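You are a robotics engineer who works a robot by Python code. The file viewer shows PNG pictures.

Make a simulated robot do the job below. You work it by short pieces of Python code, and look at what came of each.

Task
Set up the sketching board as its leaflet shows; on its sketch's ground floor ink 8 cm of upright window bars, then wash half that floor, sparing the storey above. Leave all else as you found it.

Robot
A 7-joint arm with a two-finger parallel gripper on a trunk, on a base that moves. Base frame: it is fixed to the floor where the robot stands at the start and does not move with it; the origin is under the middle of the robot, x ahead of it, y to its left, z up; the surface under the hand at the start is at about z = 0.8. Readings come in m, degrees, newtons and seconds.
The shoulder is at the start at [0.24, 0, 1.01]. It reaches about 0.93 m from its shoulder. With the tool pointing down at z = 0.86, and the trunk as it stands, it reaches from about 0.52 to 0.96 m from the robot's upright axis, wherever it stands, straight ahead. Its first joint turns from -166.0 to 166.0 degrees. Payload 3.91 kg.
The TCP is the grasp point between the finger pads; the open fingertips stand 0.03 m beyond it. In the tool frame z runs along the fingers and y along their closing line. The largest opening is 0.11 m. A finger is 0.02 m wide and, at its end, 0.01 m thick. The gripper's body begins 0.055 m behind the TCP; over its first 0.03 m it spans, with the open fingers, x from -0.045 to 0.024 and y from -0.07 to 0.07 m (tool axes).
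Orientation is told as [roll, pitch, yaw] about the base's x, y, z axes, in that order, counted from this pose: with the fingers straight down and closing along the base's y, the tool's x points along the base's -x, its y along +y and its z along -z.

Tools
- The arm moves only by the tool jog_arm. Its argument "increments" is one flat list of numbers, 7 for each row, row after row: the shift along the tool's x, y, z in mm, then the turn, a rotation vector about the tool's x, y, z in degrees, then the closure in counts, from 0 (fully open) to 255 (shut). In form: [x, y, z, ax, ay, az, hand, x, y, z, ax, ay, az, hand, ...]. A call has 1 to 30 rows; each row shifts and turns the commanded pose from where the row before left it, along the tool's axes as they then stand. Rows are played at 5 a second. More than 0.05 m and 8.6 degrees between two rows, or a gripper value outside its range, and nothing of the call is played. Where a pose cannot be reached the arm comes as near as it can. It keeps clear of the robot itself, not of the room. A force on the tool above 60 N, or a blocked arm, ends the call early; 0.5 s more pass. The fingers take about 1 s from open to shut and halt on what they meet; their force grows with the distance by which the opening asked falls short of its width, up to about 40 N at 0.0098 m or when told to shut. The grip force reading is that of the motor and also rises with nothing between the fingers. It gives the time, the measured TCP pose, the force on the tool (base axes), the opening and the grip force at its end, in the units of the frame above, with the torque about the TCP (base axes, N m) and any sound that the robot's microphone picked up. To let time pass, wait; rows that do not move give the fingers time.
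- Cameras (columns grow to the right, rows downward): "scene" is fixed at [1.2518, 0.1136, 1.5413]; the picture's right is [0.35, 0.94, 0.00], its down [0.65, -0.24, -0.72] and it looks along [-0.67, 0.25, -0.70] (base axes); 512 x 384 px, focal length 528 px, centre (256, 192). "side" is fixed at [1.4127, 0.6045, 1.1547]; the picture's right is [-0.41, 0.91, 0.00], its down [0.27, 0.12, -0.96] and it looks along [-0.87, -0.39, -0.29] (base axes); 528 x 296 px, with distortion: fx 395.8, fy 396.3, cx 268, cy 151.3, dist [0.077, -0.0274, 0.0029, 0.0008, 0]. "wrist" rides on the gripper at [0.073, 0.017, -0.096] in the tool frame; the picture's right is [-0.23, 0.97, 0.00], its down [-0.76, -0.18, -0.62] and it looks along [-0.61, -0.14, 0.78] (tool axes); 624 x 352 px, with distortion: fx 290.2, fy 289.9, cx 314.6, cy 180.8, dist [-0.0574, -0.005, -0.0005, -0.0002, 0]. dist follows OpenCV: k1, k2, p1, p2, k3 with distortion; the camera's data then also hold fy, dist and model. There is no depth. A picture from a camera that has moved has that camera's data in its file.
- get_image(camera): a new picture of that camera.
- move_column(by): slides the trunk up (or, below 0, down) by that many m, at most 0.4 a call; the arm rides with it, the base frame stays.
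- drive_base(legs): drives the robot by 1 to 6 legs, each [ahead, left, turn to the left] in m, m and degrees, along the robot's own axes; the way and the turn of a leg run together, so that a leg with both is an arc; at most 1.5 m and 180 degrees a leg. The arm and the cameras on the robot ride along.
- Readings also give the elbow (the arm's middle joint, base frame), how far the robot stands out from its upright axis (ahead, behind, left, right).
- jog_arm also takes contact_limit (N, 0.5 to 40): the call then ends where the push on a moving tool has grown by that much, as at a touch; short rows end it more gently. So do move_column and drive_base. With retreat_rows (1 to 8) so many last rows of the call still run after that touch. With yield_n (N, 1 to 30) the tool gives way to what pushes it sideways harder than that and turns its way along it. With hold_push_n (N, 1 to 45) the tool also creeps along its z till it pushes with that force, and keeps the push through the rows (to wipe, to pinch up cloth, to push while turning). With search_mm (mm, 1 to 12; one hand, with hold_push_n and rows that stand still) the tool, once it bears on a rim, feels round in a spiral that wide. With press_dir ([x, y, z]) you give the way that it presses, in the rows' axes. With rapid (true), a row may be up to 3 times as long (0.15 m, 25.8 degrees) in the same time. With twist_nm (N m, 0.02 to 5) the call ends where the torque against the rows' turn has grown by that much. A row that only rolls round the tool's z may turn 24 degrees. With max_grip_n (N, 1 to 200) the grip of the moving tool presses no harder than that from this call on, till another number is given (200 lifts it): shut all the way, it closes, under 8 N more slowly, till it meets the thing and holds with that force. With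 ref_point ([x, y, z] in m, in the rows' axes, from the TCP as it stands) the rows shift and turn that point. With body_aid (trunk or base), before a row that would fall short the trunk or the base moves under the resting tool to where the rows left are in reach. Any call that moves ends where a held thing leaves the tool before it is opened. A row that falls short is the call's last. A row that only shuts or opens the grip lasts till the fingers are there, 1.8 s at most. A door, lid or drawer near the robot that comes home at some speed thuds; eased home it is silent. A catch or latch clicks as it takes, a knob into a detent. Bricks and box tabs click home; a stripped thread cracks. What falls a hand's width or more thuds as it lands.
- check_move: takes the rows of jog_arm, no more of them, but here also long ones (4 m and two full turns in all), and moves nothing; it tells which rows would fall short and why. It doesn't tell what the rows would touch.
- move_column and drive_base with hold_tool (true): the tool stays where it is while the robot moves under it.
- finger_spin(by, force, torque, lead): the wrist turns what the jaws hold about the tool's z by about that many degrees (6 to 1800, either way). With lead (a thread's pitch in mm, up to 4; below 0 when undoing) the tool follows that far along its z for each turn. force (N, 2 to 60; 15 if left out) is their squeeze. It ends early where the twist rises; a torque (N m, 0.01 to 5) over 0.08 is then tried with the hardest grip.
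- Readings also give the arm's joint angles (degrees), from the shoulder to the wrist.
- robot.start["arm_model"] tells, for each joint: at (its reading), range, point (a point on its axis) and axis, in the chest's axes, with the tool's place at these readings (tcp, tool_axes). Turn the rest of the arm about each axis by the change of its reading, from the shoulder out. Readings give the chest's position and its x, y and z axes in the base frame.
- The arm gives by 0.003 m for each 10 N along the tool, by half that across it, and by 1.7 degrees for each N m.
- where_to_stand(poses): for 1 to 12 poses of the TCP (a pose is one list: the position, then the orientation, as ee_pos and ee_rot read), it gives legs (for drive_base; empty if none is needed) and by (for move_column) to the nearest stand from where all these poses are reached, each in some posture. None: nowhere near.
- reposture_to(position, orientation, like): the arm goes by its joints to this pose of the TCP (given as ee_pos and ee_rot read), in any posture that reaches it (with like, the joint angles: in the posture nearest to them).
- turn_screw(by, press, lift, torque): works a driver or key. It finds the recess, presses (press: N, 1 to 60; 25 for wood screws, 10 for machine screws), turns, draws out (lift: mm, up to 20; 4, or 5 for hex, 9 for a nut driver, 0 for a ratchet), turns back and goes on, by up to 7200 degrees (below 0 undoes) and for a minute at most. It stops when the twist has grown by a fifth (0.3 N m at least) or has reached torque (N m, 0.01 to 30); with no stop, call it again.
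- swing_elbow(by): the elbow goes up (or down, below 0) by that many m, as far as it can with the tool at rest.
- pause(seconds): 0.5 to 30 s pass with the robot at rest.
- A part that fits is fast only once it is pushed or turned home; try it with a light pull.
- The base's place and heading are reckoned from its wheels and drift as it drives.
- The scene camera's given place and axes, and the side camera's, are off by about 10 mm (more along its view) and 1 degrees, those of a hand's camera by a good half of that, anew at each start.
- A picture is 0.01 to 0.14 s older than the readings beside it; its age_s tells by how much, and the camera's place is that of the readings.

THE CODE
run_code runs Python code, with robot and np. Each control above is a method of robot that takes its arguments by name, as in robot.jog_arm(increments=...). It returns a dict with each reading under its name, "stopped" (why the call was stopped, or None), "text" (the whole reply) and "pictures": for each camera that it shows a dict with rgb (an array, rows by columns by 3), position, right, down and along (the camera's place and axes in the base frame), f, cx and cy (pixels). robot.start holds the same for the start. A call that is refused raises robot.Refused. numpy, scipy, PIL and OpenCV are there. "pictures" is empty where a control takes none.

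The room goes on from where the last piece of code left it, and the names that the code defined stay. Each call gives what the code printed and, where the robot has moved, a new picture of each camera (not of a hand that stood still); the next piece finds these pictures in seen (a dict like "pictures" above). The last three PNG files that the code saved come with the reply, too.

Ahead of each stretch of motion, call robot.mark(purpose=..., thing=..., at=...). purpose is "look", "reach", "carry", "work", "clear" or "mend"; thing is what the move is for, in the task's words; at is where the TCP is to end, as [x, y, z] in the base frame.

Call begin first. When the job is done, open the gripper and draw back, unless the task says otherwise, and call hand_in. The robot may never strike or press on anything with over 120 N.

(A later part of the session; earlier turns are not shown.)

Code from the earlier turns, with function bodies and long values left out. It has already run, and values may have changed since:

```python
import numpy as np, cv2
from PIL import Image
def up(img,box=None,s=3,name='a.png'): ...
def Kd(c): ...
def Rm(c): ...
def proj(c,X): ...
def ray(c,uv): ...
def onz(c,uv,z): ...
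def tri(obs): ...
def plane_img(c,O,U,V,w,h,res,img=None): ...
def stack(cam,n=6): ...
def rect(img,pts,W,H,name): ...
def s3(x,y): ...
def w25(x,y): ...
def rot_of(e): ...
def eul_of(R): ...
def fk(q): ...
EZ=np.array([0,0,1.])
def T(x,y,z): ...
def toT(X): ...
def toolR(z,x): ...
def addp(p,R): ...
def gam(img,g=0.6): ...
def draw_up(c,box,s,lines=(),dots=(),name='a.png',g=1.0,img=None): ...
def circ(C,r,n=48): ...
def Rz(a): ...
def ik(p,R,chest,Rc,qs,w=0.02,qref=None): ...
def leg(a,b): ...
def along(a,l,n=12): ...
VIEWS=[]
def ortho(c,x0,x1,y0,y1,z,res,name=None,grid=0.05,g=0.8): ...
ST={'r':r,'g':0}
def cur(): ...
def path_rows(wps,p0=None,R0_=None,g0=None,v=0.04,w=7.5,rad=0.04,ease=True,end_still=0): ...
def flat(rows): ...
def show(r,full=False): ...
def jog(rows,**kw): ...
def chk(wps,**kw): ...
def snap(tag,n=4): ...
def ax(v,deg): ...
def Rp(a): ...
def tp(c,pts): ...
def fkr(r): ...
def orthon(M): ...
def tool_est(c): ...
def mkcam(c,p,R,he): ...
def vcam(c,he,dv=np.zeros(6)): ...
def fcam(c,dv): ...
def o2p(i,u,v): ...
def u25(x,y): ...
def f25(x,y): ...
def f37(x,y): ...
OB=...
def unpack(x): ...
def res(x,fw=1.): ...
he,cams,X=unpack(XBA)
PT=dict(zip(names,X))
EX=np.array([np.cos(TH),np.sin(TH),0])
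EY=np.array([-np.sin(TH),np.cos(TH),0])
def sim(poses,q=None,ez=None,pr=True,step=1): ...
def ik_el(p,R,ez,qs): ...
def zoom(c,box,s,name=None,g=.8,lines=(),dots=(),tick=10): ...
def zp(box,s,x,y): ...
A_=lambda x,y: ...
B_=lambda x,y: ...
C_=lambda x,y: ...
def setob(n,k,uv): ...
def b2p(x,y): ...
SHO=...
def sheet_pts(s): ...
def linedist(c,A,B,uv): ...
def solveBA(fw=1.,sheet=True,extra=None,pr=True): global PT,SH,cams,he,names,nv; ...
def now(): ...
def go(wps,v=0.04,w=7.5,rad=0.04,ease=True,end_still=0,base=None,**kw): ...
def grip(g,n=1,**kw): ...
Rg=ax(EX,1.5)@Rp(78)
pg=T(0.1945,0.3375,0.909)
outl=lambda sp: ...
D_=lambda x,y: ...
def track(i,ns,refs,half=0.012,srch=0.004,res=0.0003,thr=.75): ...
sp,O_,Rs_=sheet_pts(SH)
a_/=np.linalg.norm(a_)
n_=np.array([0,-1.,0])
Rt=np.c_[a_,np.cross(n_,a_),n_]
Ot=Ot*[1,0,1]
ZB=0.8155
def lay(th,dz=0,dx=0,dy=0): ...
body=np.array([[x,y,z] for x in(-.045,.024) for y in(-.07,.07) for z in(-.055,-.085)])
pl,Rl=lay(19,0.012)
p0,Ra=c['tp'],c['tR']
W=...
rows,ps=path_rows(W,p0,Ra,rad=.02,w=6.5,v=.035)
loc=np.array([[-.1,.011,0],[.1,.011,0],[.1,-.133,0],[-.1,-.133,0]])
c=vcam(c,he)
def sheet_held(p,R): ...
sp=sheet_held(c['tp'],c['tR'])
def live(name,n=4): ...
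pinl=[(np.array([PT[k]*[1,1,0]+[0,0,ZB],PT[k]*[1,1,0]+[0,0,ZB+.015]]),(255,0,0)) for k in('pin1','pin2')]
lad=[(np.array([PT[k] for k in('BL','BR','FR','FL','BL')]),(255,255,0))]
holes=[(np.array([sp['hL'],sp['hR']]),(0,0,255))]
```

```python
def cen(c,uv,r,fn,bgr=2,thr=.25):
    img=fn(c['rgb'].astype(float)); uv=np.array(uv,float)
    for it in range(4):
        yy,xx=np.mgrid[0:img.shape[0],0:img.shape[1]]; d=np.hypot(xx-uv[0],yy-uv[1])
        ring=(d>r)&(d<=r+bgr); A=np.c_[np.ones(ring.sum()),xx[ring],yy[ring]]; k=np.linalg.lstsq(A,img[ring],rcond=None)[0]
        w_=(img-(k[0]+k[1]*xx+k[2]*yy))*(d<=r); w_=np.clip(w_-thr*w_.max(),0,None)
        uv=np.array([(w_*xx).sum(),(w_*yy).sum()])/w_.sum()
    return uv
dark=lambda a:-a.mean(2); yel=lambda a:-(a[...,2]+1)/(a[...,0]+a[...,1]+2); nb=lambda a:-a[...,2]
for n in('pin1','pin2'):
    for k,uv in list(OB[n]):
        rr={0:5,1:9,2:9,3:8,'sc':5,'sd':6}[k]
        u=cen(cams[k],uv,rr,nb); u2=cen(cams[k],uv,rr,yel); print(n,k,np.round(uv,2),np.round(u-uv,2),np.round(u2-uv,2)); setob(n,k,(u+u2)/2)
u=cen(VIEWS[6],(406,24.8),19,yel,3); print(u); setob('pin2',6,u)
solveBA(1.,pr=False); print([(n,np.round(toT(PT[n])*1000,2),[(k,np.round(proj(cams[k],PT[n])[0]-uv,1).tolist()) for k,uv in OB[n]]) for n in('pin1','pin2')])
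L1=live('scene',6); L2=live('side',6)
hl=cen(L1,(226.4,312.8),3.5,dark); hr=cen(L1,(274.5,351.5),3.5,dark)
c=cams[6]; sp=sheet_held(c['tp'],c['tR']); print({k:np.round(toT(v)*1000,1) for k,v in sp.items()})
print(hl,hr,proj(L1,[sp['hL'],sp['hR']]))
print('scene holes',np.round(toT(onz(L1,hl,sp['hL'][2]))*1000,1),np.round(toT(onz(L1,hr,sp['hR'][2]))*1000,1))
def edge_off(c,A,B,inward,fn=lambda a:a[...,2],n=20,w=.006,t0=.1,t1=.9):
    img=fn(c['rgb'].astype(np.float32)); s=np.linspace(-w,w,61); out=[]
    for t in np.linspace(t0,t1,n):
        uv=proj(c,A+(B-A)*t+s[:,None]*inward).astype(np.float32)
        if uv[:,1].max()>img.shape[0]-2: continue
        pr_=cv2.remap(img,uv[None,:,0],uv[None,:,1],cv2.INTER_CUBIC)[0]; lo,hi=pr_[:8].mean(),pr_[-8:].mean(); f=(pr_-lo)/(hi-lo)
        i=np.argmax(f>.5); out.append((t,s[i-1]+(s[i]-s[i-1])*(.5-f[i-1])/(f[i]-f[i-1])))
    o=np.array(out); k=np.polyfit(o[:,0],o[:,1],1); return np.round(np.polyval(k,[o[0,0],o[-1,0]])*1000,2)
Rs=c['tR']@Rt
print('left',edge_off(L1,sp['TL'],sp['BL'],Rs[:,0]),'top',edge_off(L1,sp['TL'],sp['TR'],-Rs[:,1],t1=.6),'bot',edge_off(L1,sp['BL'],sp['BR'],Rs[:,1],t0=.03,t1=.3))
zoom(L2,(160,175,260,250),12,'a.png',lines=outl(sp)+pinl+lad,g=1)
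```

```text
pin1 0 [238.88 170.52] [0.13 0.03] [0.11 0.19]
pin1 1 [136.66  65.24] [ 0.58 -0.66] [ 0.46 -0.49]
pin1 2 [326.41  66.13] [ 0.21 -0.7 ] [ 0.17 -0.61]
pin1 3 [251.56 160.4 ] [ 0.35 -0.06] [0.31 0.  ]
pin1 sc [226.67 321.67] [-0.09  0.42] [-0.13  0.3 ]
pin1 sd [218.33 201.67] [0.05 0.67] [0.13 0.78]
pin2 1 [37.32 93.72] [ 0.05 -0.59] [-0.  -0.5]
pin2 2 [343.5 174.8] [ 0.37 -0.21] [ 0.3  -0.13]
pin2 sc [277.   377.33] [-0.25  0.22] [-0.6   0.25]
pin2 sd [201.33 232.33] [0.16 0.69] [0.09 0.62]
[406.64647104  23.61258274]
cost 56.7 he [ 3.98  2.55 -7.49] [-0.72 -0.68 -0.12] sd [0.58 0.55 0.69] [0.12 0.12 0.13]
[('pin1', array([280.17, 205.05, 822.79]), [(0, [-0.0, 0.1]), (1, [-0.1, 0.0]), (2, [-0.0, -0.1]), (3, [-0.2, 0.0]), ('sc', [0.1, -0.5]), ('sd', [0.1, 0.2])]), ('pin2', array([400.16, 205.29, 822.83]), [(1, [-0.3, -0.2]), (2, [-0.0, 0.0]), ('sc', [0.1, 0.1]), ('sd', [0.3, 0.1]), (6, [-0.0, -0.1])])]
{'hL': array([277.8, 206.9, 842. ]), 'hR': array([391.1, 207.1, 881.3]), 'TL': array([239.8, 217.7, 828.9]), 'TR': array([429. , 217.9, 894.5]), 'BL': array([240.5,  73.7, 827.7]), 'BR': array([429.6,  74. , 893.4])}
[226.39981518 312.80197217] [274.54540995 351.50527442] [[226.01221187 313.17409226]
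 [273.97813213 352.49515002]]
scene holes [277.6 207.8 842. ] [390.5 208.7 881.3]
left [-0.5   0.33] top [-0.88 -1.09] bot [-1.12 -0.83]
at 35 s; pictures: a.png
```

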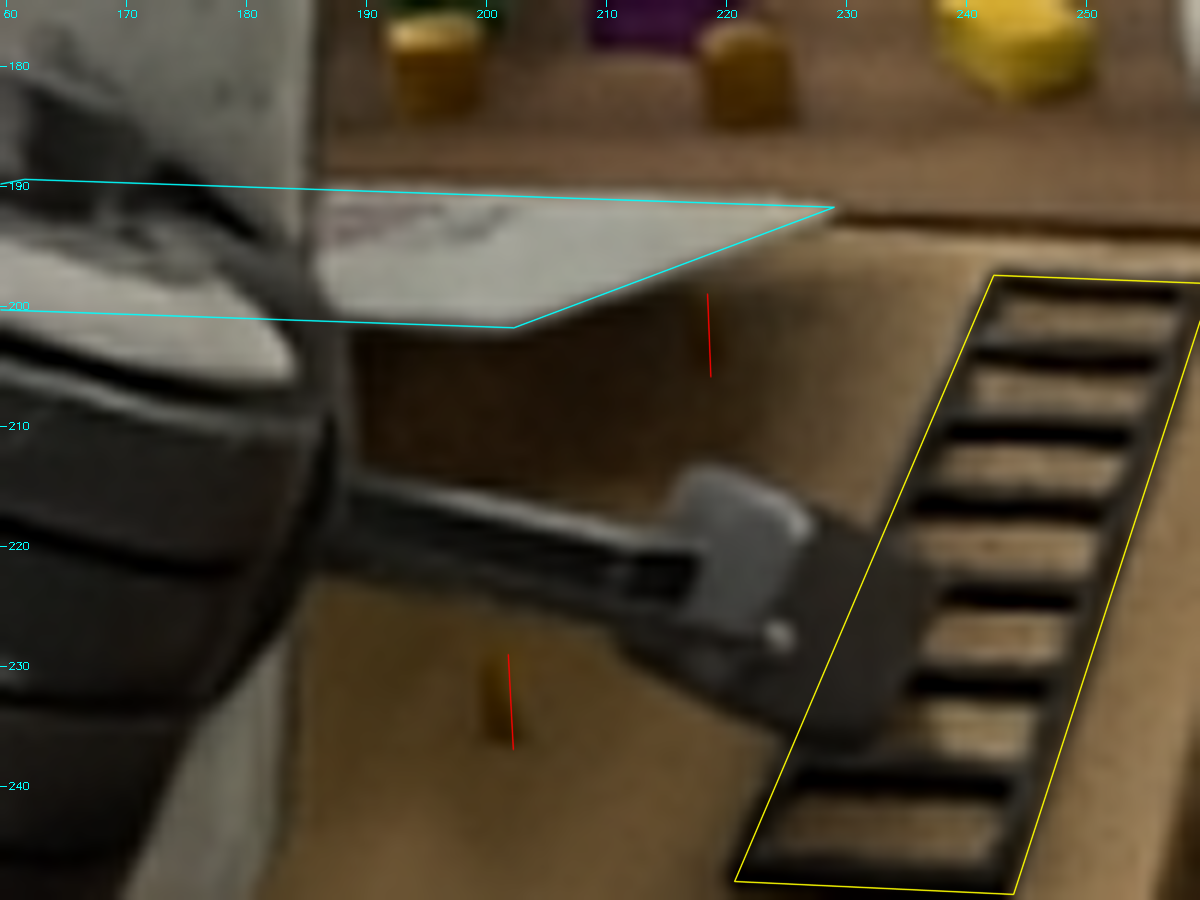

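```python
c=cams[2]
def in_tool(c,uv,axis,val):
    o=c['tR'].T@(c['position']-c['tp']); d=c['tR'].T@ray(c,uv)[0]; return np.round((o+d*(val-o[axis])/d[axis])*1000,1)
print('rail',in_tool(c,(102,264),2,-.055),in_tool(c,(513,199),2,-.055),'finger',[in_tool(c,u25(*p),0,.01) for p in[(1085,243),(1138,303),(1176,305),(1320,472),(477,371),(420,452),(393,464)]])
ZB=0.816
def lay(th,dz=0,dx=0,dy=0):
    d=PT['pin2']-PT['pin1']; d[2]=0; ex=d/np.linalg.norm(d); ey=np.cross(EZ,ex); Q=ax(ey,-th); Rs=Q@np.c_[ex,ey,EZ]
    h=PT['pin1']*[1,1,0]+EZ*(ZB+.0007+.0401*np.sin(np.radians(th))+dz)+dx*EX+dy*EY
    O=h+.06*Rs[:,0]; R=Rs@Rt.T; return O-R@Ot,R
pl,Rl=lay(17.8,0.0003,-0.0003); B=toT(pl+body@Rl.T); print(np.round(toT(pl),4),B[B[:,2].argmin()])
c=cams[6]; base=(c['tp']+.0005*EY,ax(EZ,.1)@c['tR'])
robot.mark(purpose='carry',thing='sketch sheet',at=list(pl))
r=go([(pl+.005*EZ,Rl,255,.006),(pl,Rl,255,.0025)],base=base,rad=.002,end_still=2,contact_limit=3)
print(r['moment'])
c=snap('laid'); u=cen(c,proj(vcam(c,he),PT['pin2'])[0],19,yel,3); print(u,proj(vcam(c,he),PT['pin2'])[0])
c=vcam(c,he); sp=sheet_held(c['tp'],c['tR']); print({k:np.round(toT(v)*1000,1) for k,v in sp.items()})
L1=live('scene',6)
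zoom(L1,(190,290,310,384),11,'a.png',lines=outl(sp),g=1)
zoom(c,(200,0,440,220),6,'b.png',lines=outl(sp)+pinl+lad)
```

```text
rail [ 23.3 -54.9 -55. ] [ 22.3  55.7 -55. ] finger [array([10. , 64.7, 27.7]), array([10. , 65.2,  3. ]), array([10. , 70.2,  0.2]), array([ 10. ,  69.7, -41.2]), array([ 10. , -62.4,  29.1]), array([ 10. , -64.9,   2. ]), array([ 10. , -69.7,  -0.1])]
[0.4356 0.1728 0.8792] [0.50353236 0.2076645  0.8275505 ]
t 36.4 T [436.1 171.5 880.6] z [-0.935 -0.203 -0.292] x [-0.192  0.979 -0.065] F [-0.3, -0.5, -0.3] gap 0.0008 gf 40.2 q [  71   89 -117   85  -12   79  -22] el [ 0.68 -0.11  1.1 ]  
    mean force: [-0.68, 0.0, 0.39] | joints allow a turn about the tool's z of: [210.0, -180.0]
[0.02, 0.18, 0.01]
[376.51581949  27.91441958] [377.78674321  24.11620851]
{'hL': array([280.1, 204. , 831.6]), 'hR': array([394.7, 203.8, 867.4]), 'TL': array([241.9, 214.9, 819.6]), 'TR': array([433. , 214.5, 879.3]), 'BL': array([241.4,  70.9, 820.2]), 'BR': array([432.5,  70.5, 879.9])}
at 36 s; pictures: scene, wrist, side, a.png, b.png
```

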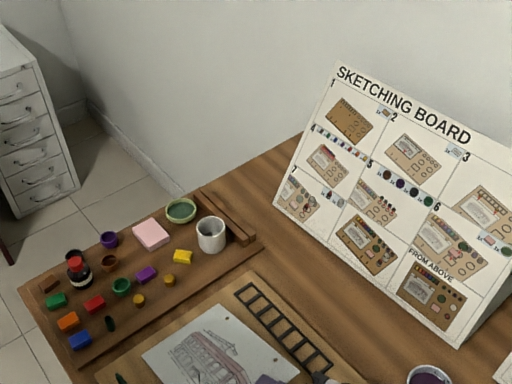

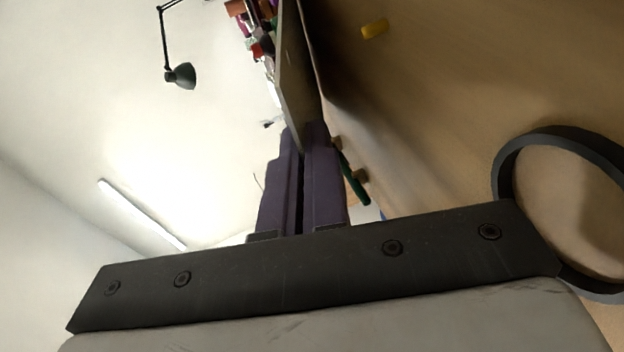

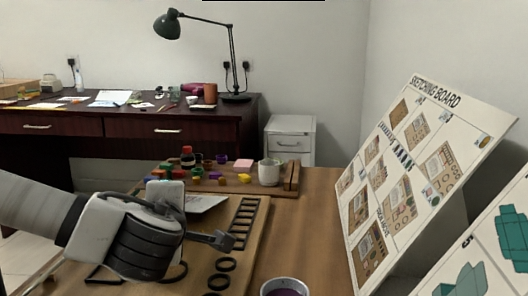

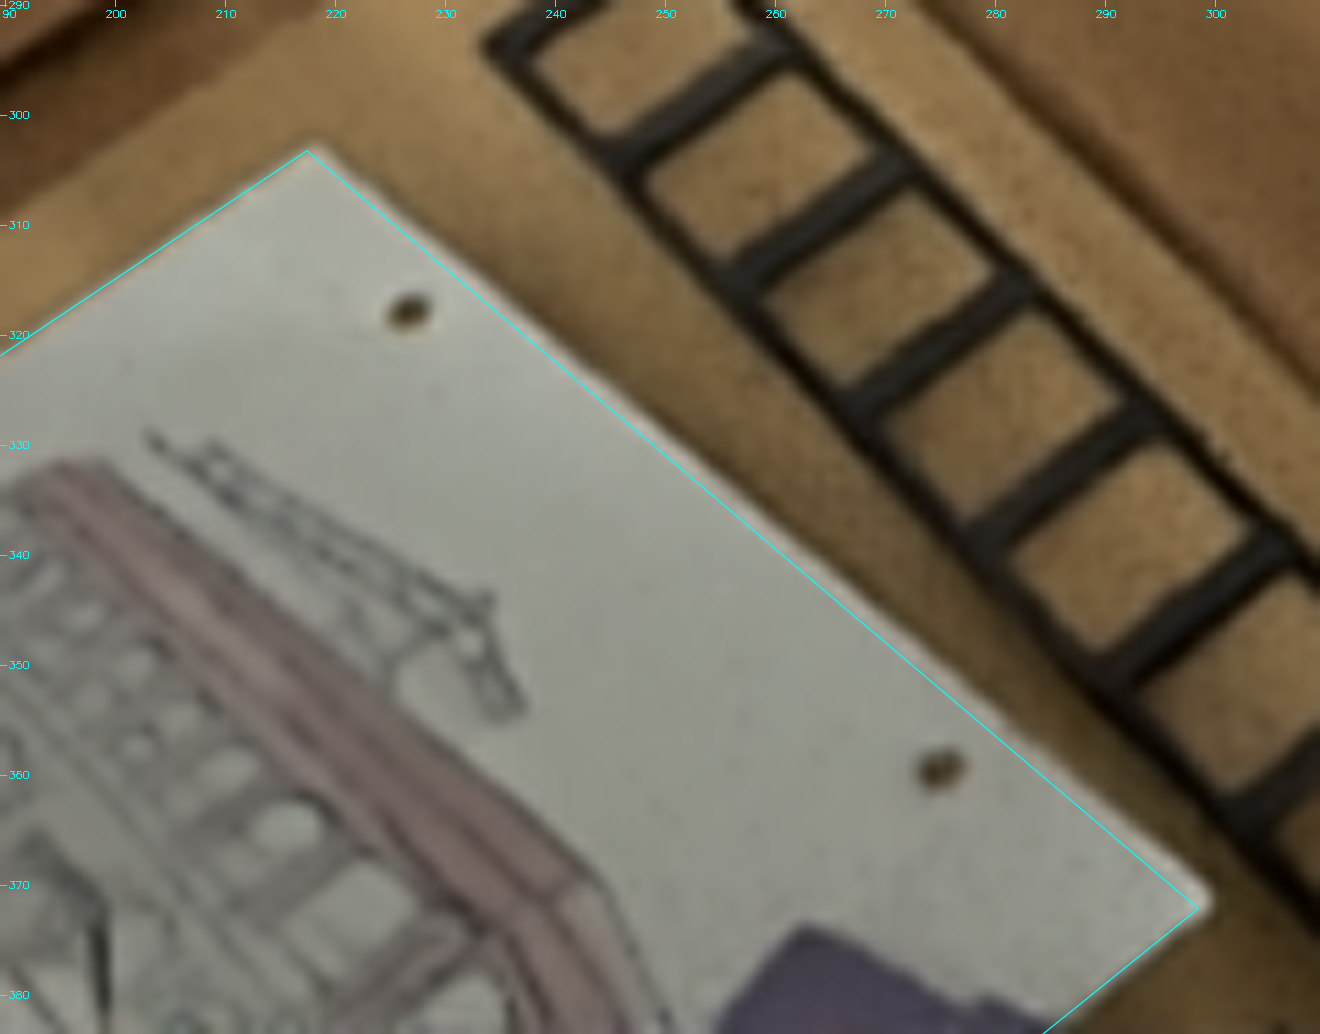

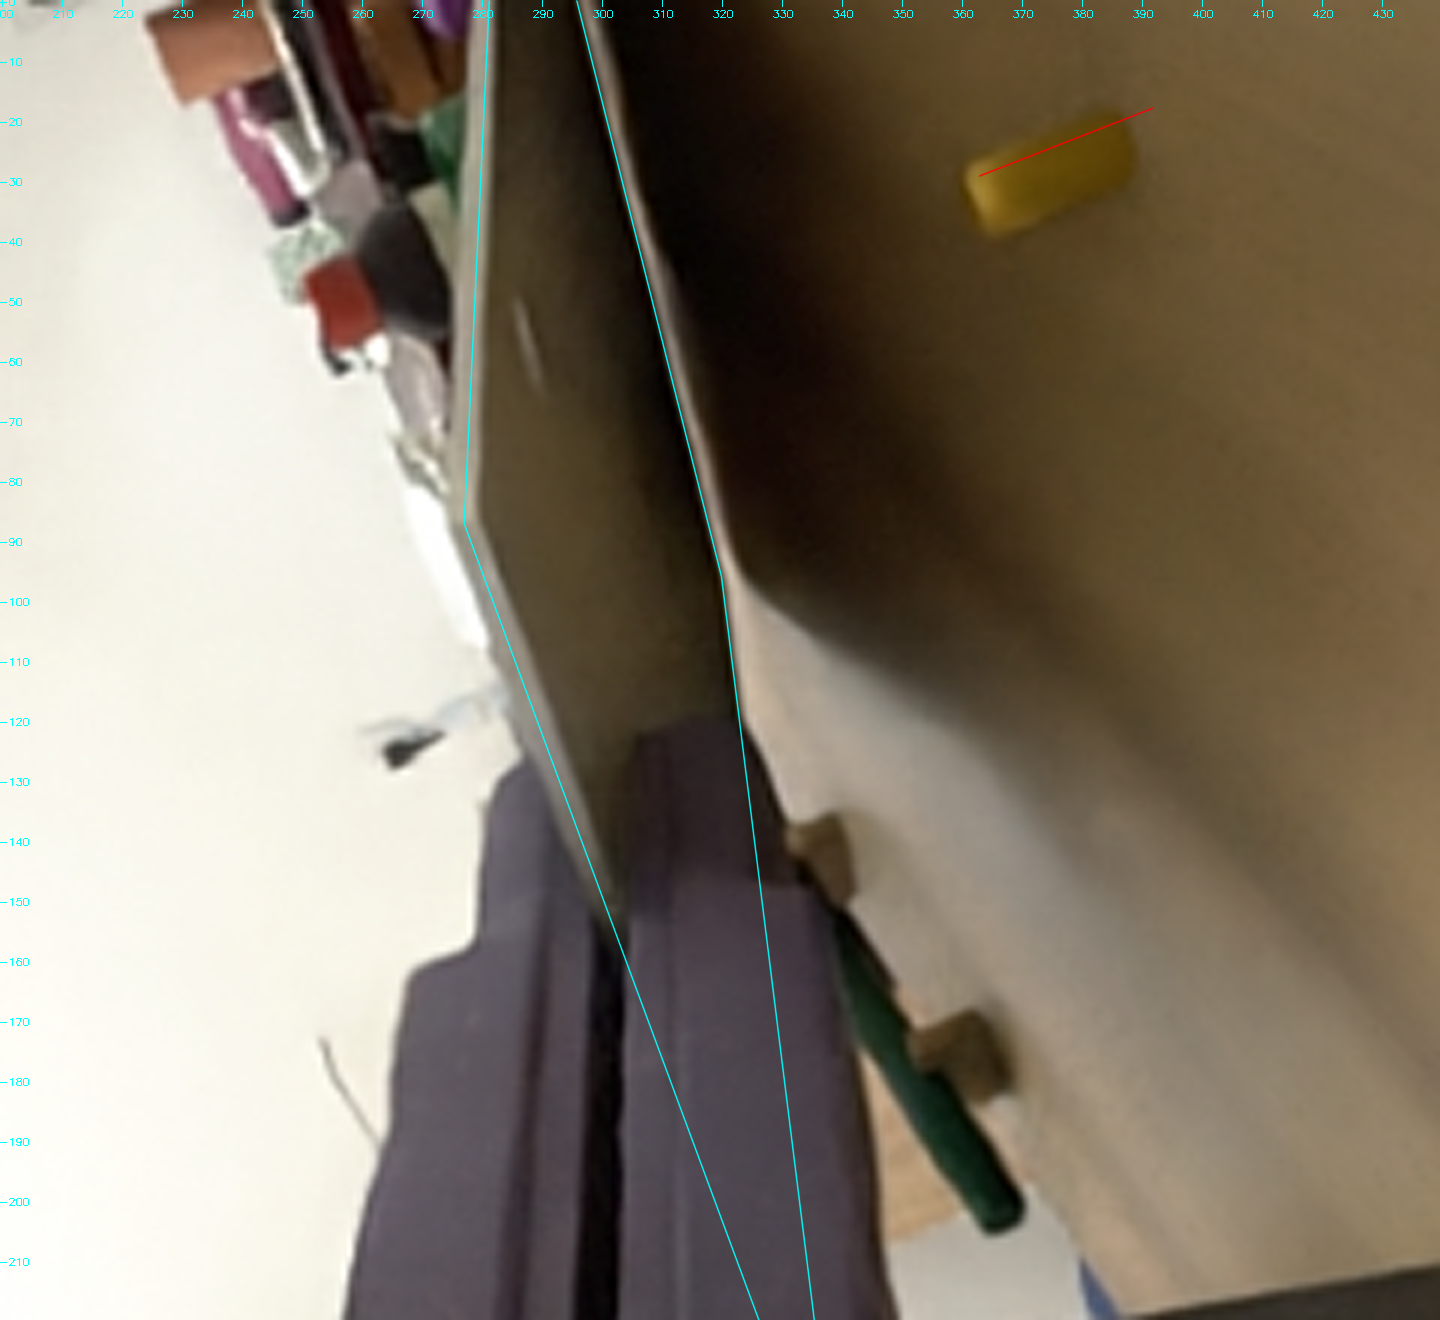

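```python
setob('pin2',7,u)
solveBA(1.,pr=False)
print([(n,np.round(toT(PT[n])*1000,2),[(k,np.round(proj(cams[k],PT[n])[0]-uv,1).tolist()) for k,uv in OB[n]]) for n in('pin1','pin2')])
def report(i,L1):
    c=cams[i]; sp=sheet_held(c['tp'],c['tR']); print({k:np.round(toT(v)*1000,1) for k,v in sp.items()})
    pr_=proj(L1,[sp['hL'],sp['hR']]); hl=cen(L1,pr_[0],3.8,nb); hr=cen(L1,pr_[1],4,nb)
    print('scene holes',hl,hr,np.round(toT(onz(L1,hl,sp['hL'][2]))*1000,1),np.round(toT(onz(L1,hr,sp['hR'][2]))*1000,1))
    Rs=c['tR']@Rt
    print('left',edge_off(L1,sp['TL'],sp['BL'],Rs[:,0]),'top',edge_off(L1,sp['TL'],sp['TR'],-Rs[:,1],t1=.6),'top2',edge_off(L1,sp['TL'],sp['TR'],-Rs[:,1],t0=.5,t1=.9),'bot',edge_off(L1,sp['BL'],sp['BR'],Rs[:,1],t0=.03,t1=.25))
    return sp
L1=live('scene',8); sp=report(7,L1)
ptop=PT['pin1']*[1,1,0]+[0,0,.830]
a=zoom(L1,(218,309,236,329),32,None,lines=[(circ(ptop,.0025),(255,0,0)),(circ(sp['hL'],.0035),(0,255,255))],g=1,tick=5)
b=zoom(cams['sc'],(218,309,236,329),32,None,lines=[(circ(ptop,.0025),(255,0,0)),(circ(ptop-.014*EZ,.0025),(255,0,0))],g=1,tick=5)
Image.fromarray(np.hstack([a,b])).save('a.png')
L2=live('side',8)
zoom(L2,(180,180,250,245),16,'b.png',lines=outl(sp)+pinl+lad,g=.7)
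p2=PT['pin2']*[1,1,0]
zoom(cams[7],(350,5,400,50),16,'c.png',lines=[(circ(p2+.830*EZ,.0025),(255,0,0)),(circ(p2+.816*EZ,.0025),(255,0,0))])
```

```text
cost 58.3 he [ 4.14  2.59 -7.68] [-0.7  -0.69 -0.09] sd [0.57 0.56 0.68] [0.12 0.12 0.13]
[('pin1', array([280.3 , 204.82, 823.12]), [(0, [-0.0, 0.1]), (1, [-0.1, 0.1]), (2, [-0.0, -0.1]), (3, [-0.2, 0.0]), ('sc', [0.1, -0.5]), ('sd', [0.1, 0.2])]), ('pin2', array([400.29, 204.91, 823.17]), [(1, [-0.4, -0.2]), (2, [-0.1, 0.0]), ('sc', [0.1, 0.1]), ('sd', [0.3, 0.1]), (6, [-0.1, 0.1]), (7, [0.1, -0.3])])]
{'hL': array([280.1, 204.9, 831.2]), 'hR': array([394.6, 204.6, 866.9]), 'TL': array([241.9, 215.8, 819.2]), 'TR': array([433. , 215.4, 878.9]), 'BL': array([241.4,  71.8, 819.7]), 'BR': array([432.5,  71.4, 879.4])}
scene holes [226.71940293 317.94798765] [274.98324892 359.54003187] [279.5 206.1 831.2] [394.4 206.2 866.9]
left [-0.53  0.24] top [-1.17 -1.86] top2 [-1.69 -2.  ] bot [-0.36 -0.37]
at 36 s; pictures: a.png, b.png, c.png
```

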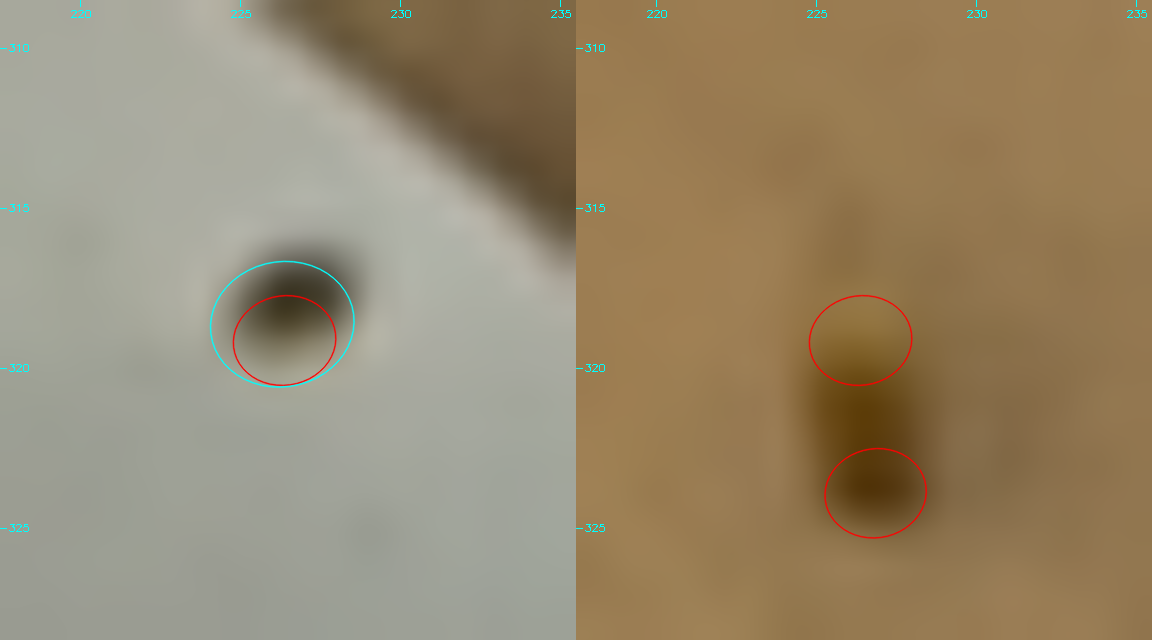

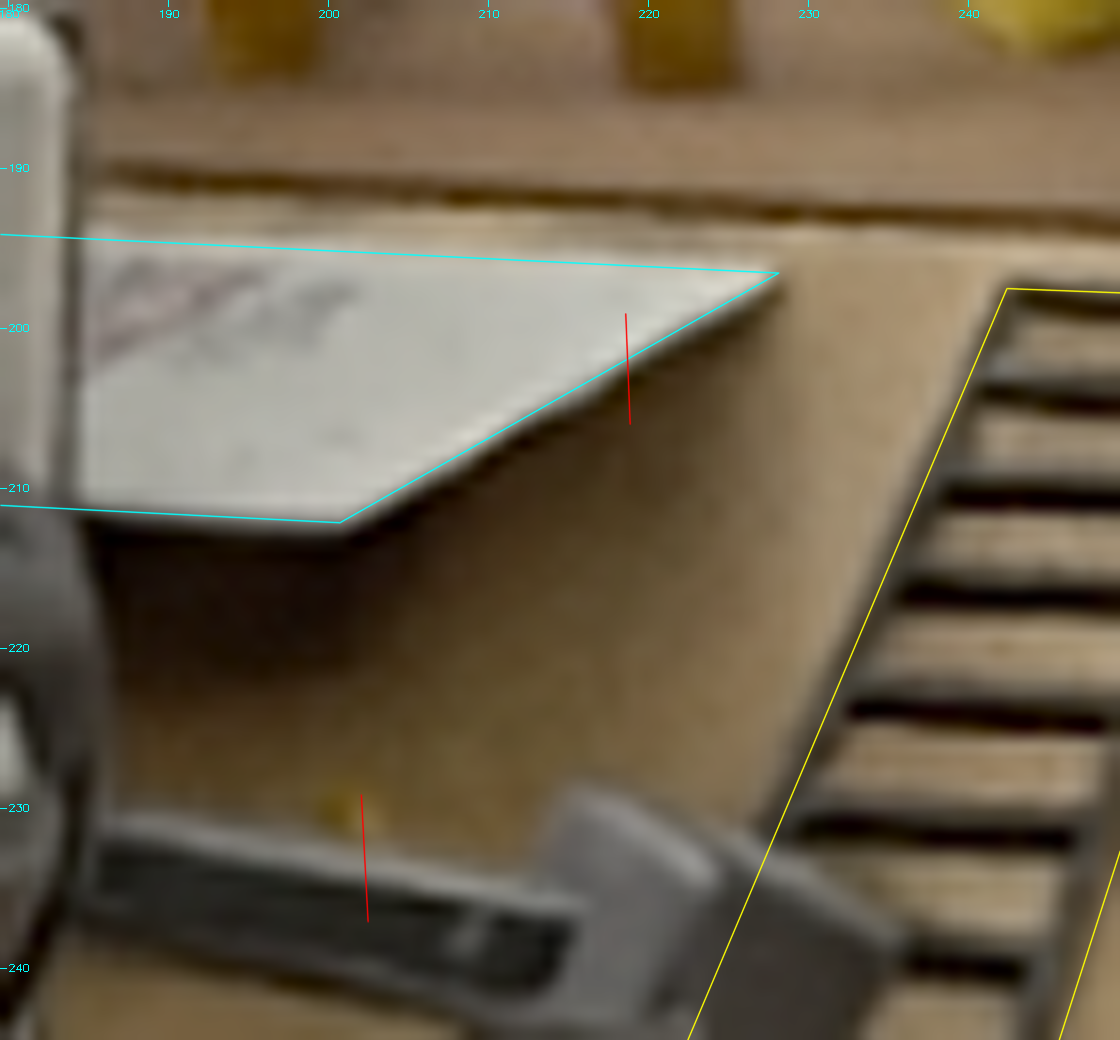

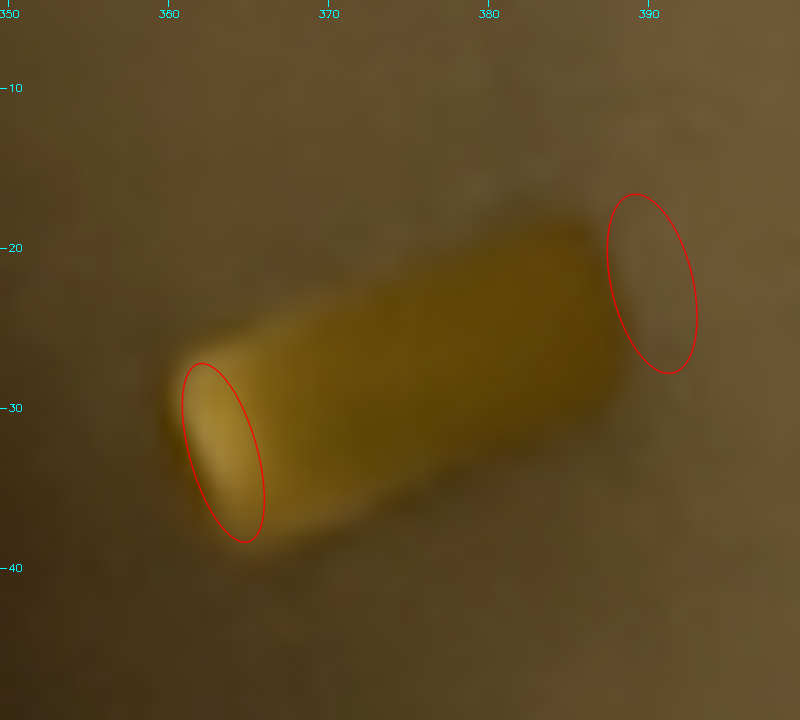

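```python
b0=lay(17.8,0.0003,-0.0003); w1=lay(17.6,0.0006,-0.0008,-0.0003); w2=lay(15.0,0.0008,-0.0008,-0.0003)
robot.mark(purpose='carry',thing='sketch sheet',at=list(w2[0]))
r=go([(w1[0],w1[1],255,.001),(w2[0],w2[1],255,.002)],base=b0,rad=.0005,end_still=2,contact_limit=3)
print(r['moment'])
c=snap('laid2'); u=cen(c,proj(vcam(c,he),PT['pin2'])[0]+[0,3],19,yel,3); print(u,proj(vcam(c,he),PT['pin2'])[0])
cams[8]=vcam(c,he); L1=live('scene',8); sp=report(8,L1)
a=zoom(L1,(214,305,240,333),24,'a.png',g=1,tick=5)
zoom(cams[8],(200,0,440,220),6,'b.png',lines=outl(sp)+pinl+lad)
zoom(live('side',8),(180,180,250,245),16,'c.png',g=.7)
```

```text
t 38.4 T [438.1 171.3 871. ] z [-0.945 -0.204 -0.255] x [-0.196  0.979 -0.056] F [0.2, -0.3, 0.7] gap 0.0008 gf 39.7 q [  71   86 -118   83  -12   80  -23] el [ 0.68 -0.1   1.09]  
    mean force: [-0.38, 0.13, 0.59] | joints allow a turn about the tool's z of: [220.0, -180.0]
[0.01, 0.16, 0.03]
[364.36384941  31.50462706] [360.83146446  31.62529311]
{'hL': array([280.7, 203.8, 828. ]), 'hR': array([396.5, 203.8, 859.3]), 'TL': array([241.9, 214.6, 817.5]), 'TR': array([435.2, 214.6, 869.7]), 'BL': array([241.8,  70.6, 817.9]), 'BR': array([435.1,  70.6, 870.1])}
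scene holes [226.3334173  319.27204568] [275.11795571 362.85870133] [279.4 205.3 828. ] [395.3 205.7 859.3]
left [-1.66 -1.28] top [-1.61 -2.17] top2 [-2.03 -2.31] bot [-0.62 -0.02]
at 38 s; pictures: scene, wrist, side, a.png, b.png, c.png
```

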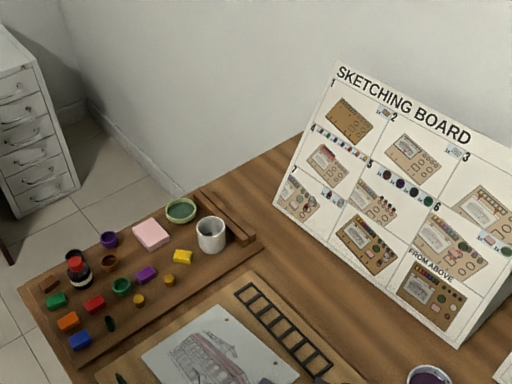

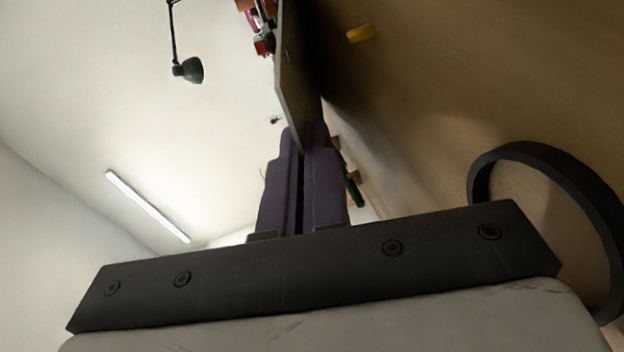

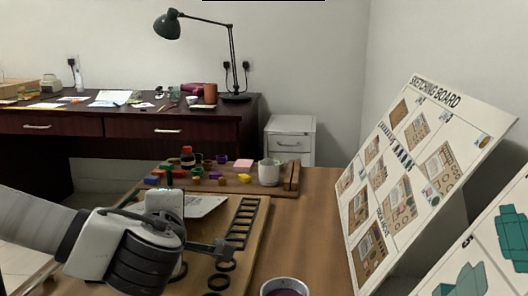

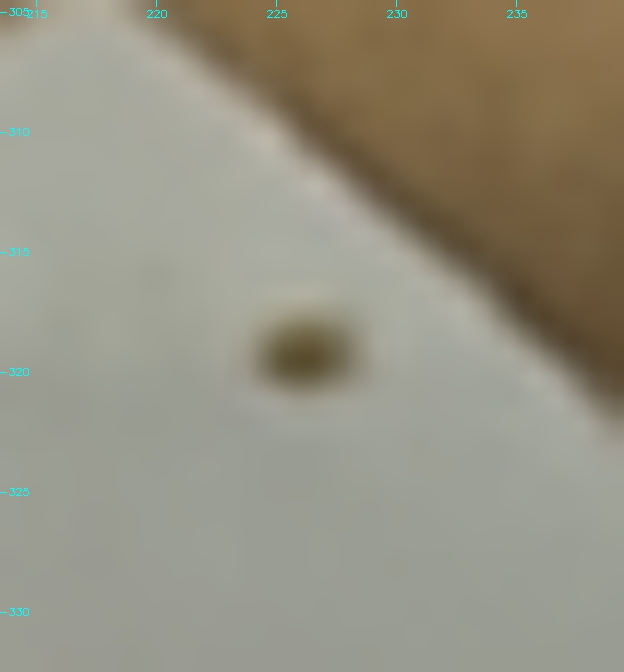

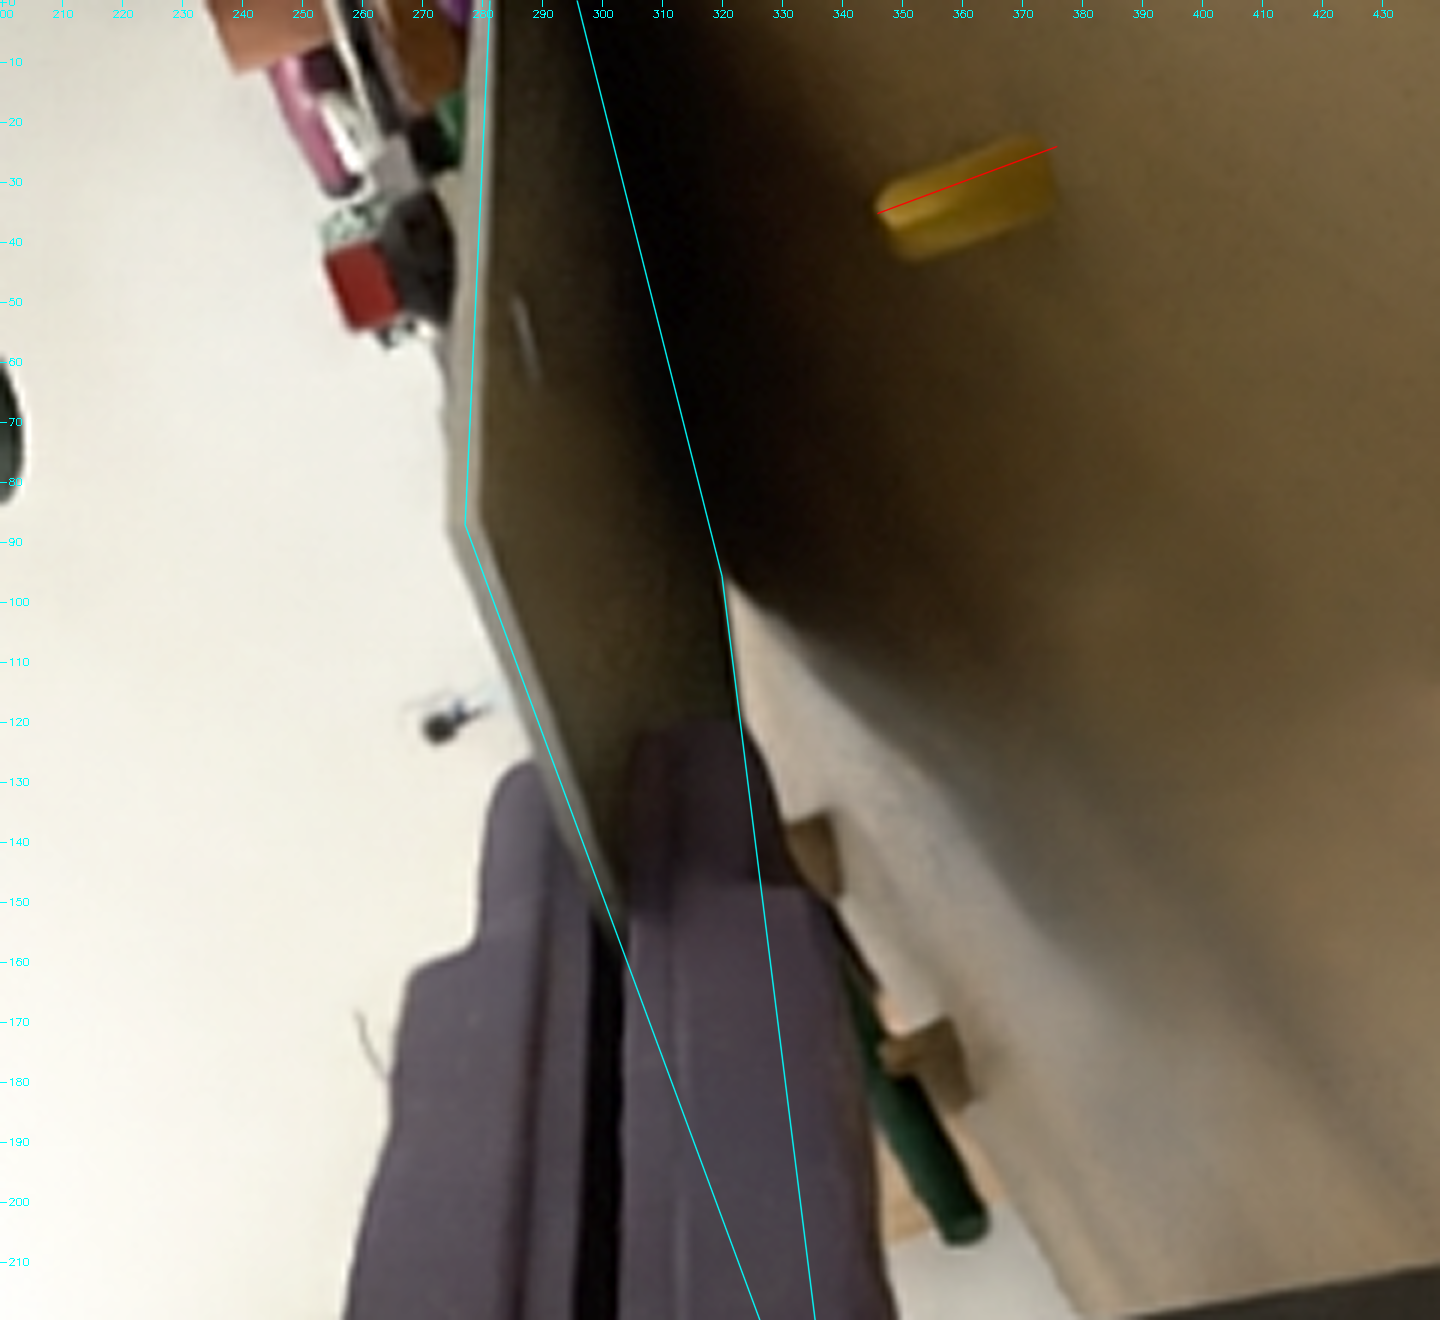

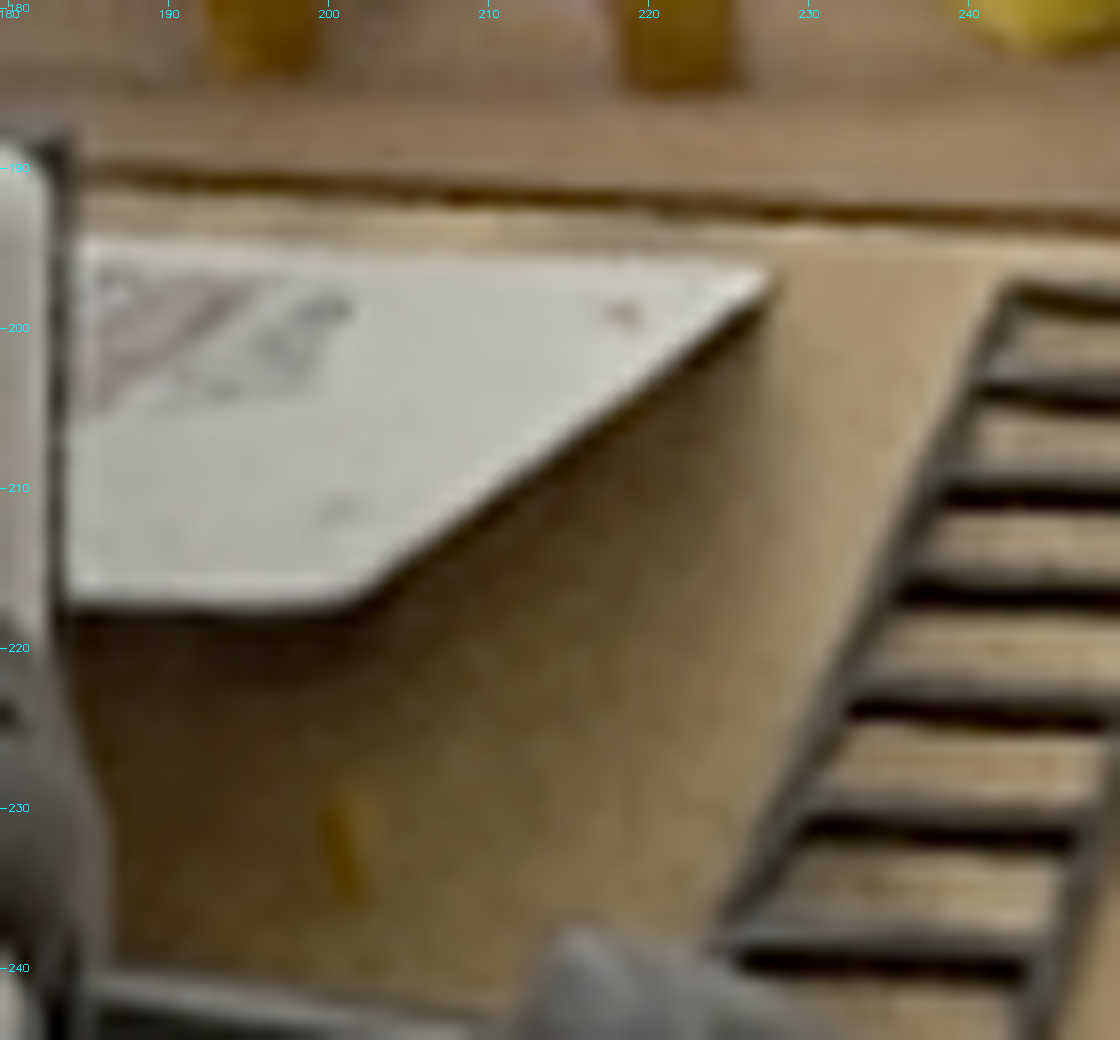

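```python
pa,Ra=ST['aim']
gs=[250,243,233,221,208,195,182,169,156,143,130,118,107,98,92,90,90]
rows=[];prev=np.zeros(3)
for g in gs:
    h=.055*(1-g/255); slip=np.hypot(.2,h)-.2+0.0*h
    d=-0.22*slip*EY
    rows.append(np.r_[Ra.T@(d-prev)*1000,0,0,0,g]); prev=d
robot.mark(purpose='carry',thing='sketch sheet',at=list(pa))
r=jog(rows); print(r['moment']); ST['aim']=(pa+prev,Ra)
c=snap('opened'); c=vcam(c,he); L1=live('scene',8)
p2=PT['pin2']*[1,1,0]; p1=PT['pin1']*[1,1,0]
pc=[(circ(p+.830*EZ,.0027),(255,0,0)) for p in(p1,p2)]
zoom(L1,(205,300,305,384),13,'a.png',lines=pc,g=1,tick=5)
zoom(c,(260,0,460,160),7,'b.png',lines=pc,g=.7)
zoom(live('side',8),(170,180,250,255),14,'c.png',g=.7)
```

```text
t 42.5 T [438.5 169.3 871.1] z [-0.946 -0.203 -0.253] x [-0.196  0.979 -0.054] F [-0.1, -0.3, 0.2] gap 0.0713 gf 0.6 q [  71   86 -117   83  -12   80  -23] el [ 0.68 -0.1   1.09]  
    mean force: [0.15, 0.04, -0.08] | joints allow a turn about the tool's z of: [220.0, -180.0]
[0.01, -0.03, 0.01]
at 43 s; pictures: scene, wrist, side, a.png, b.png, c.png
```

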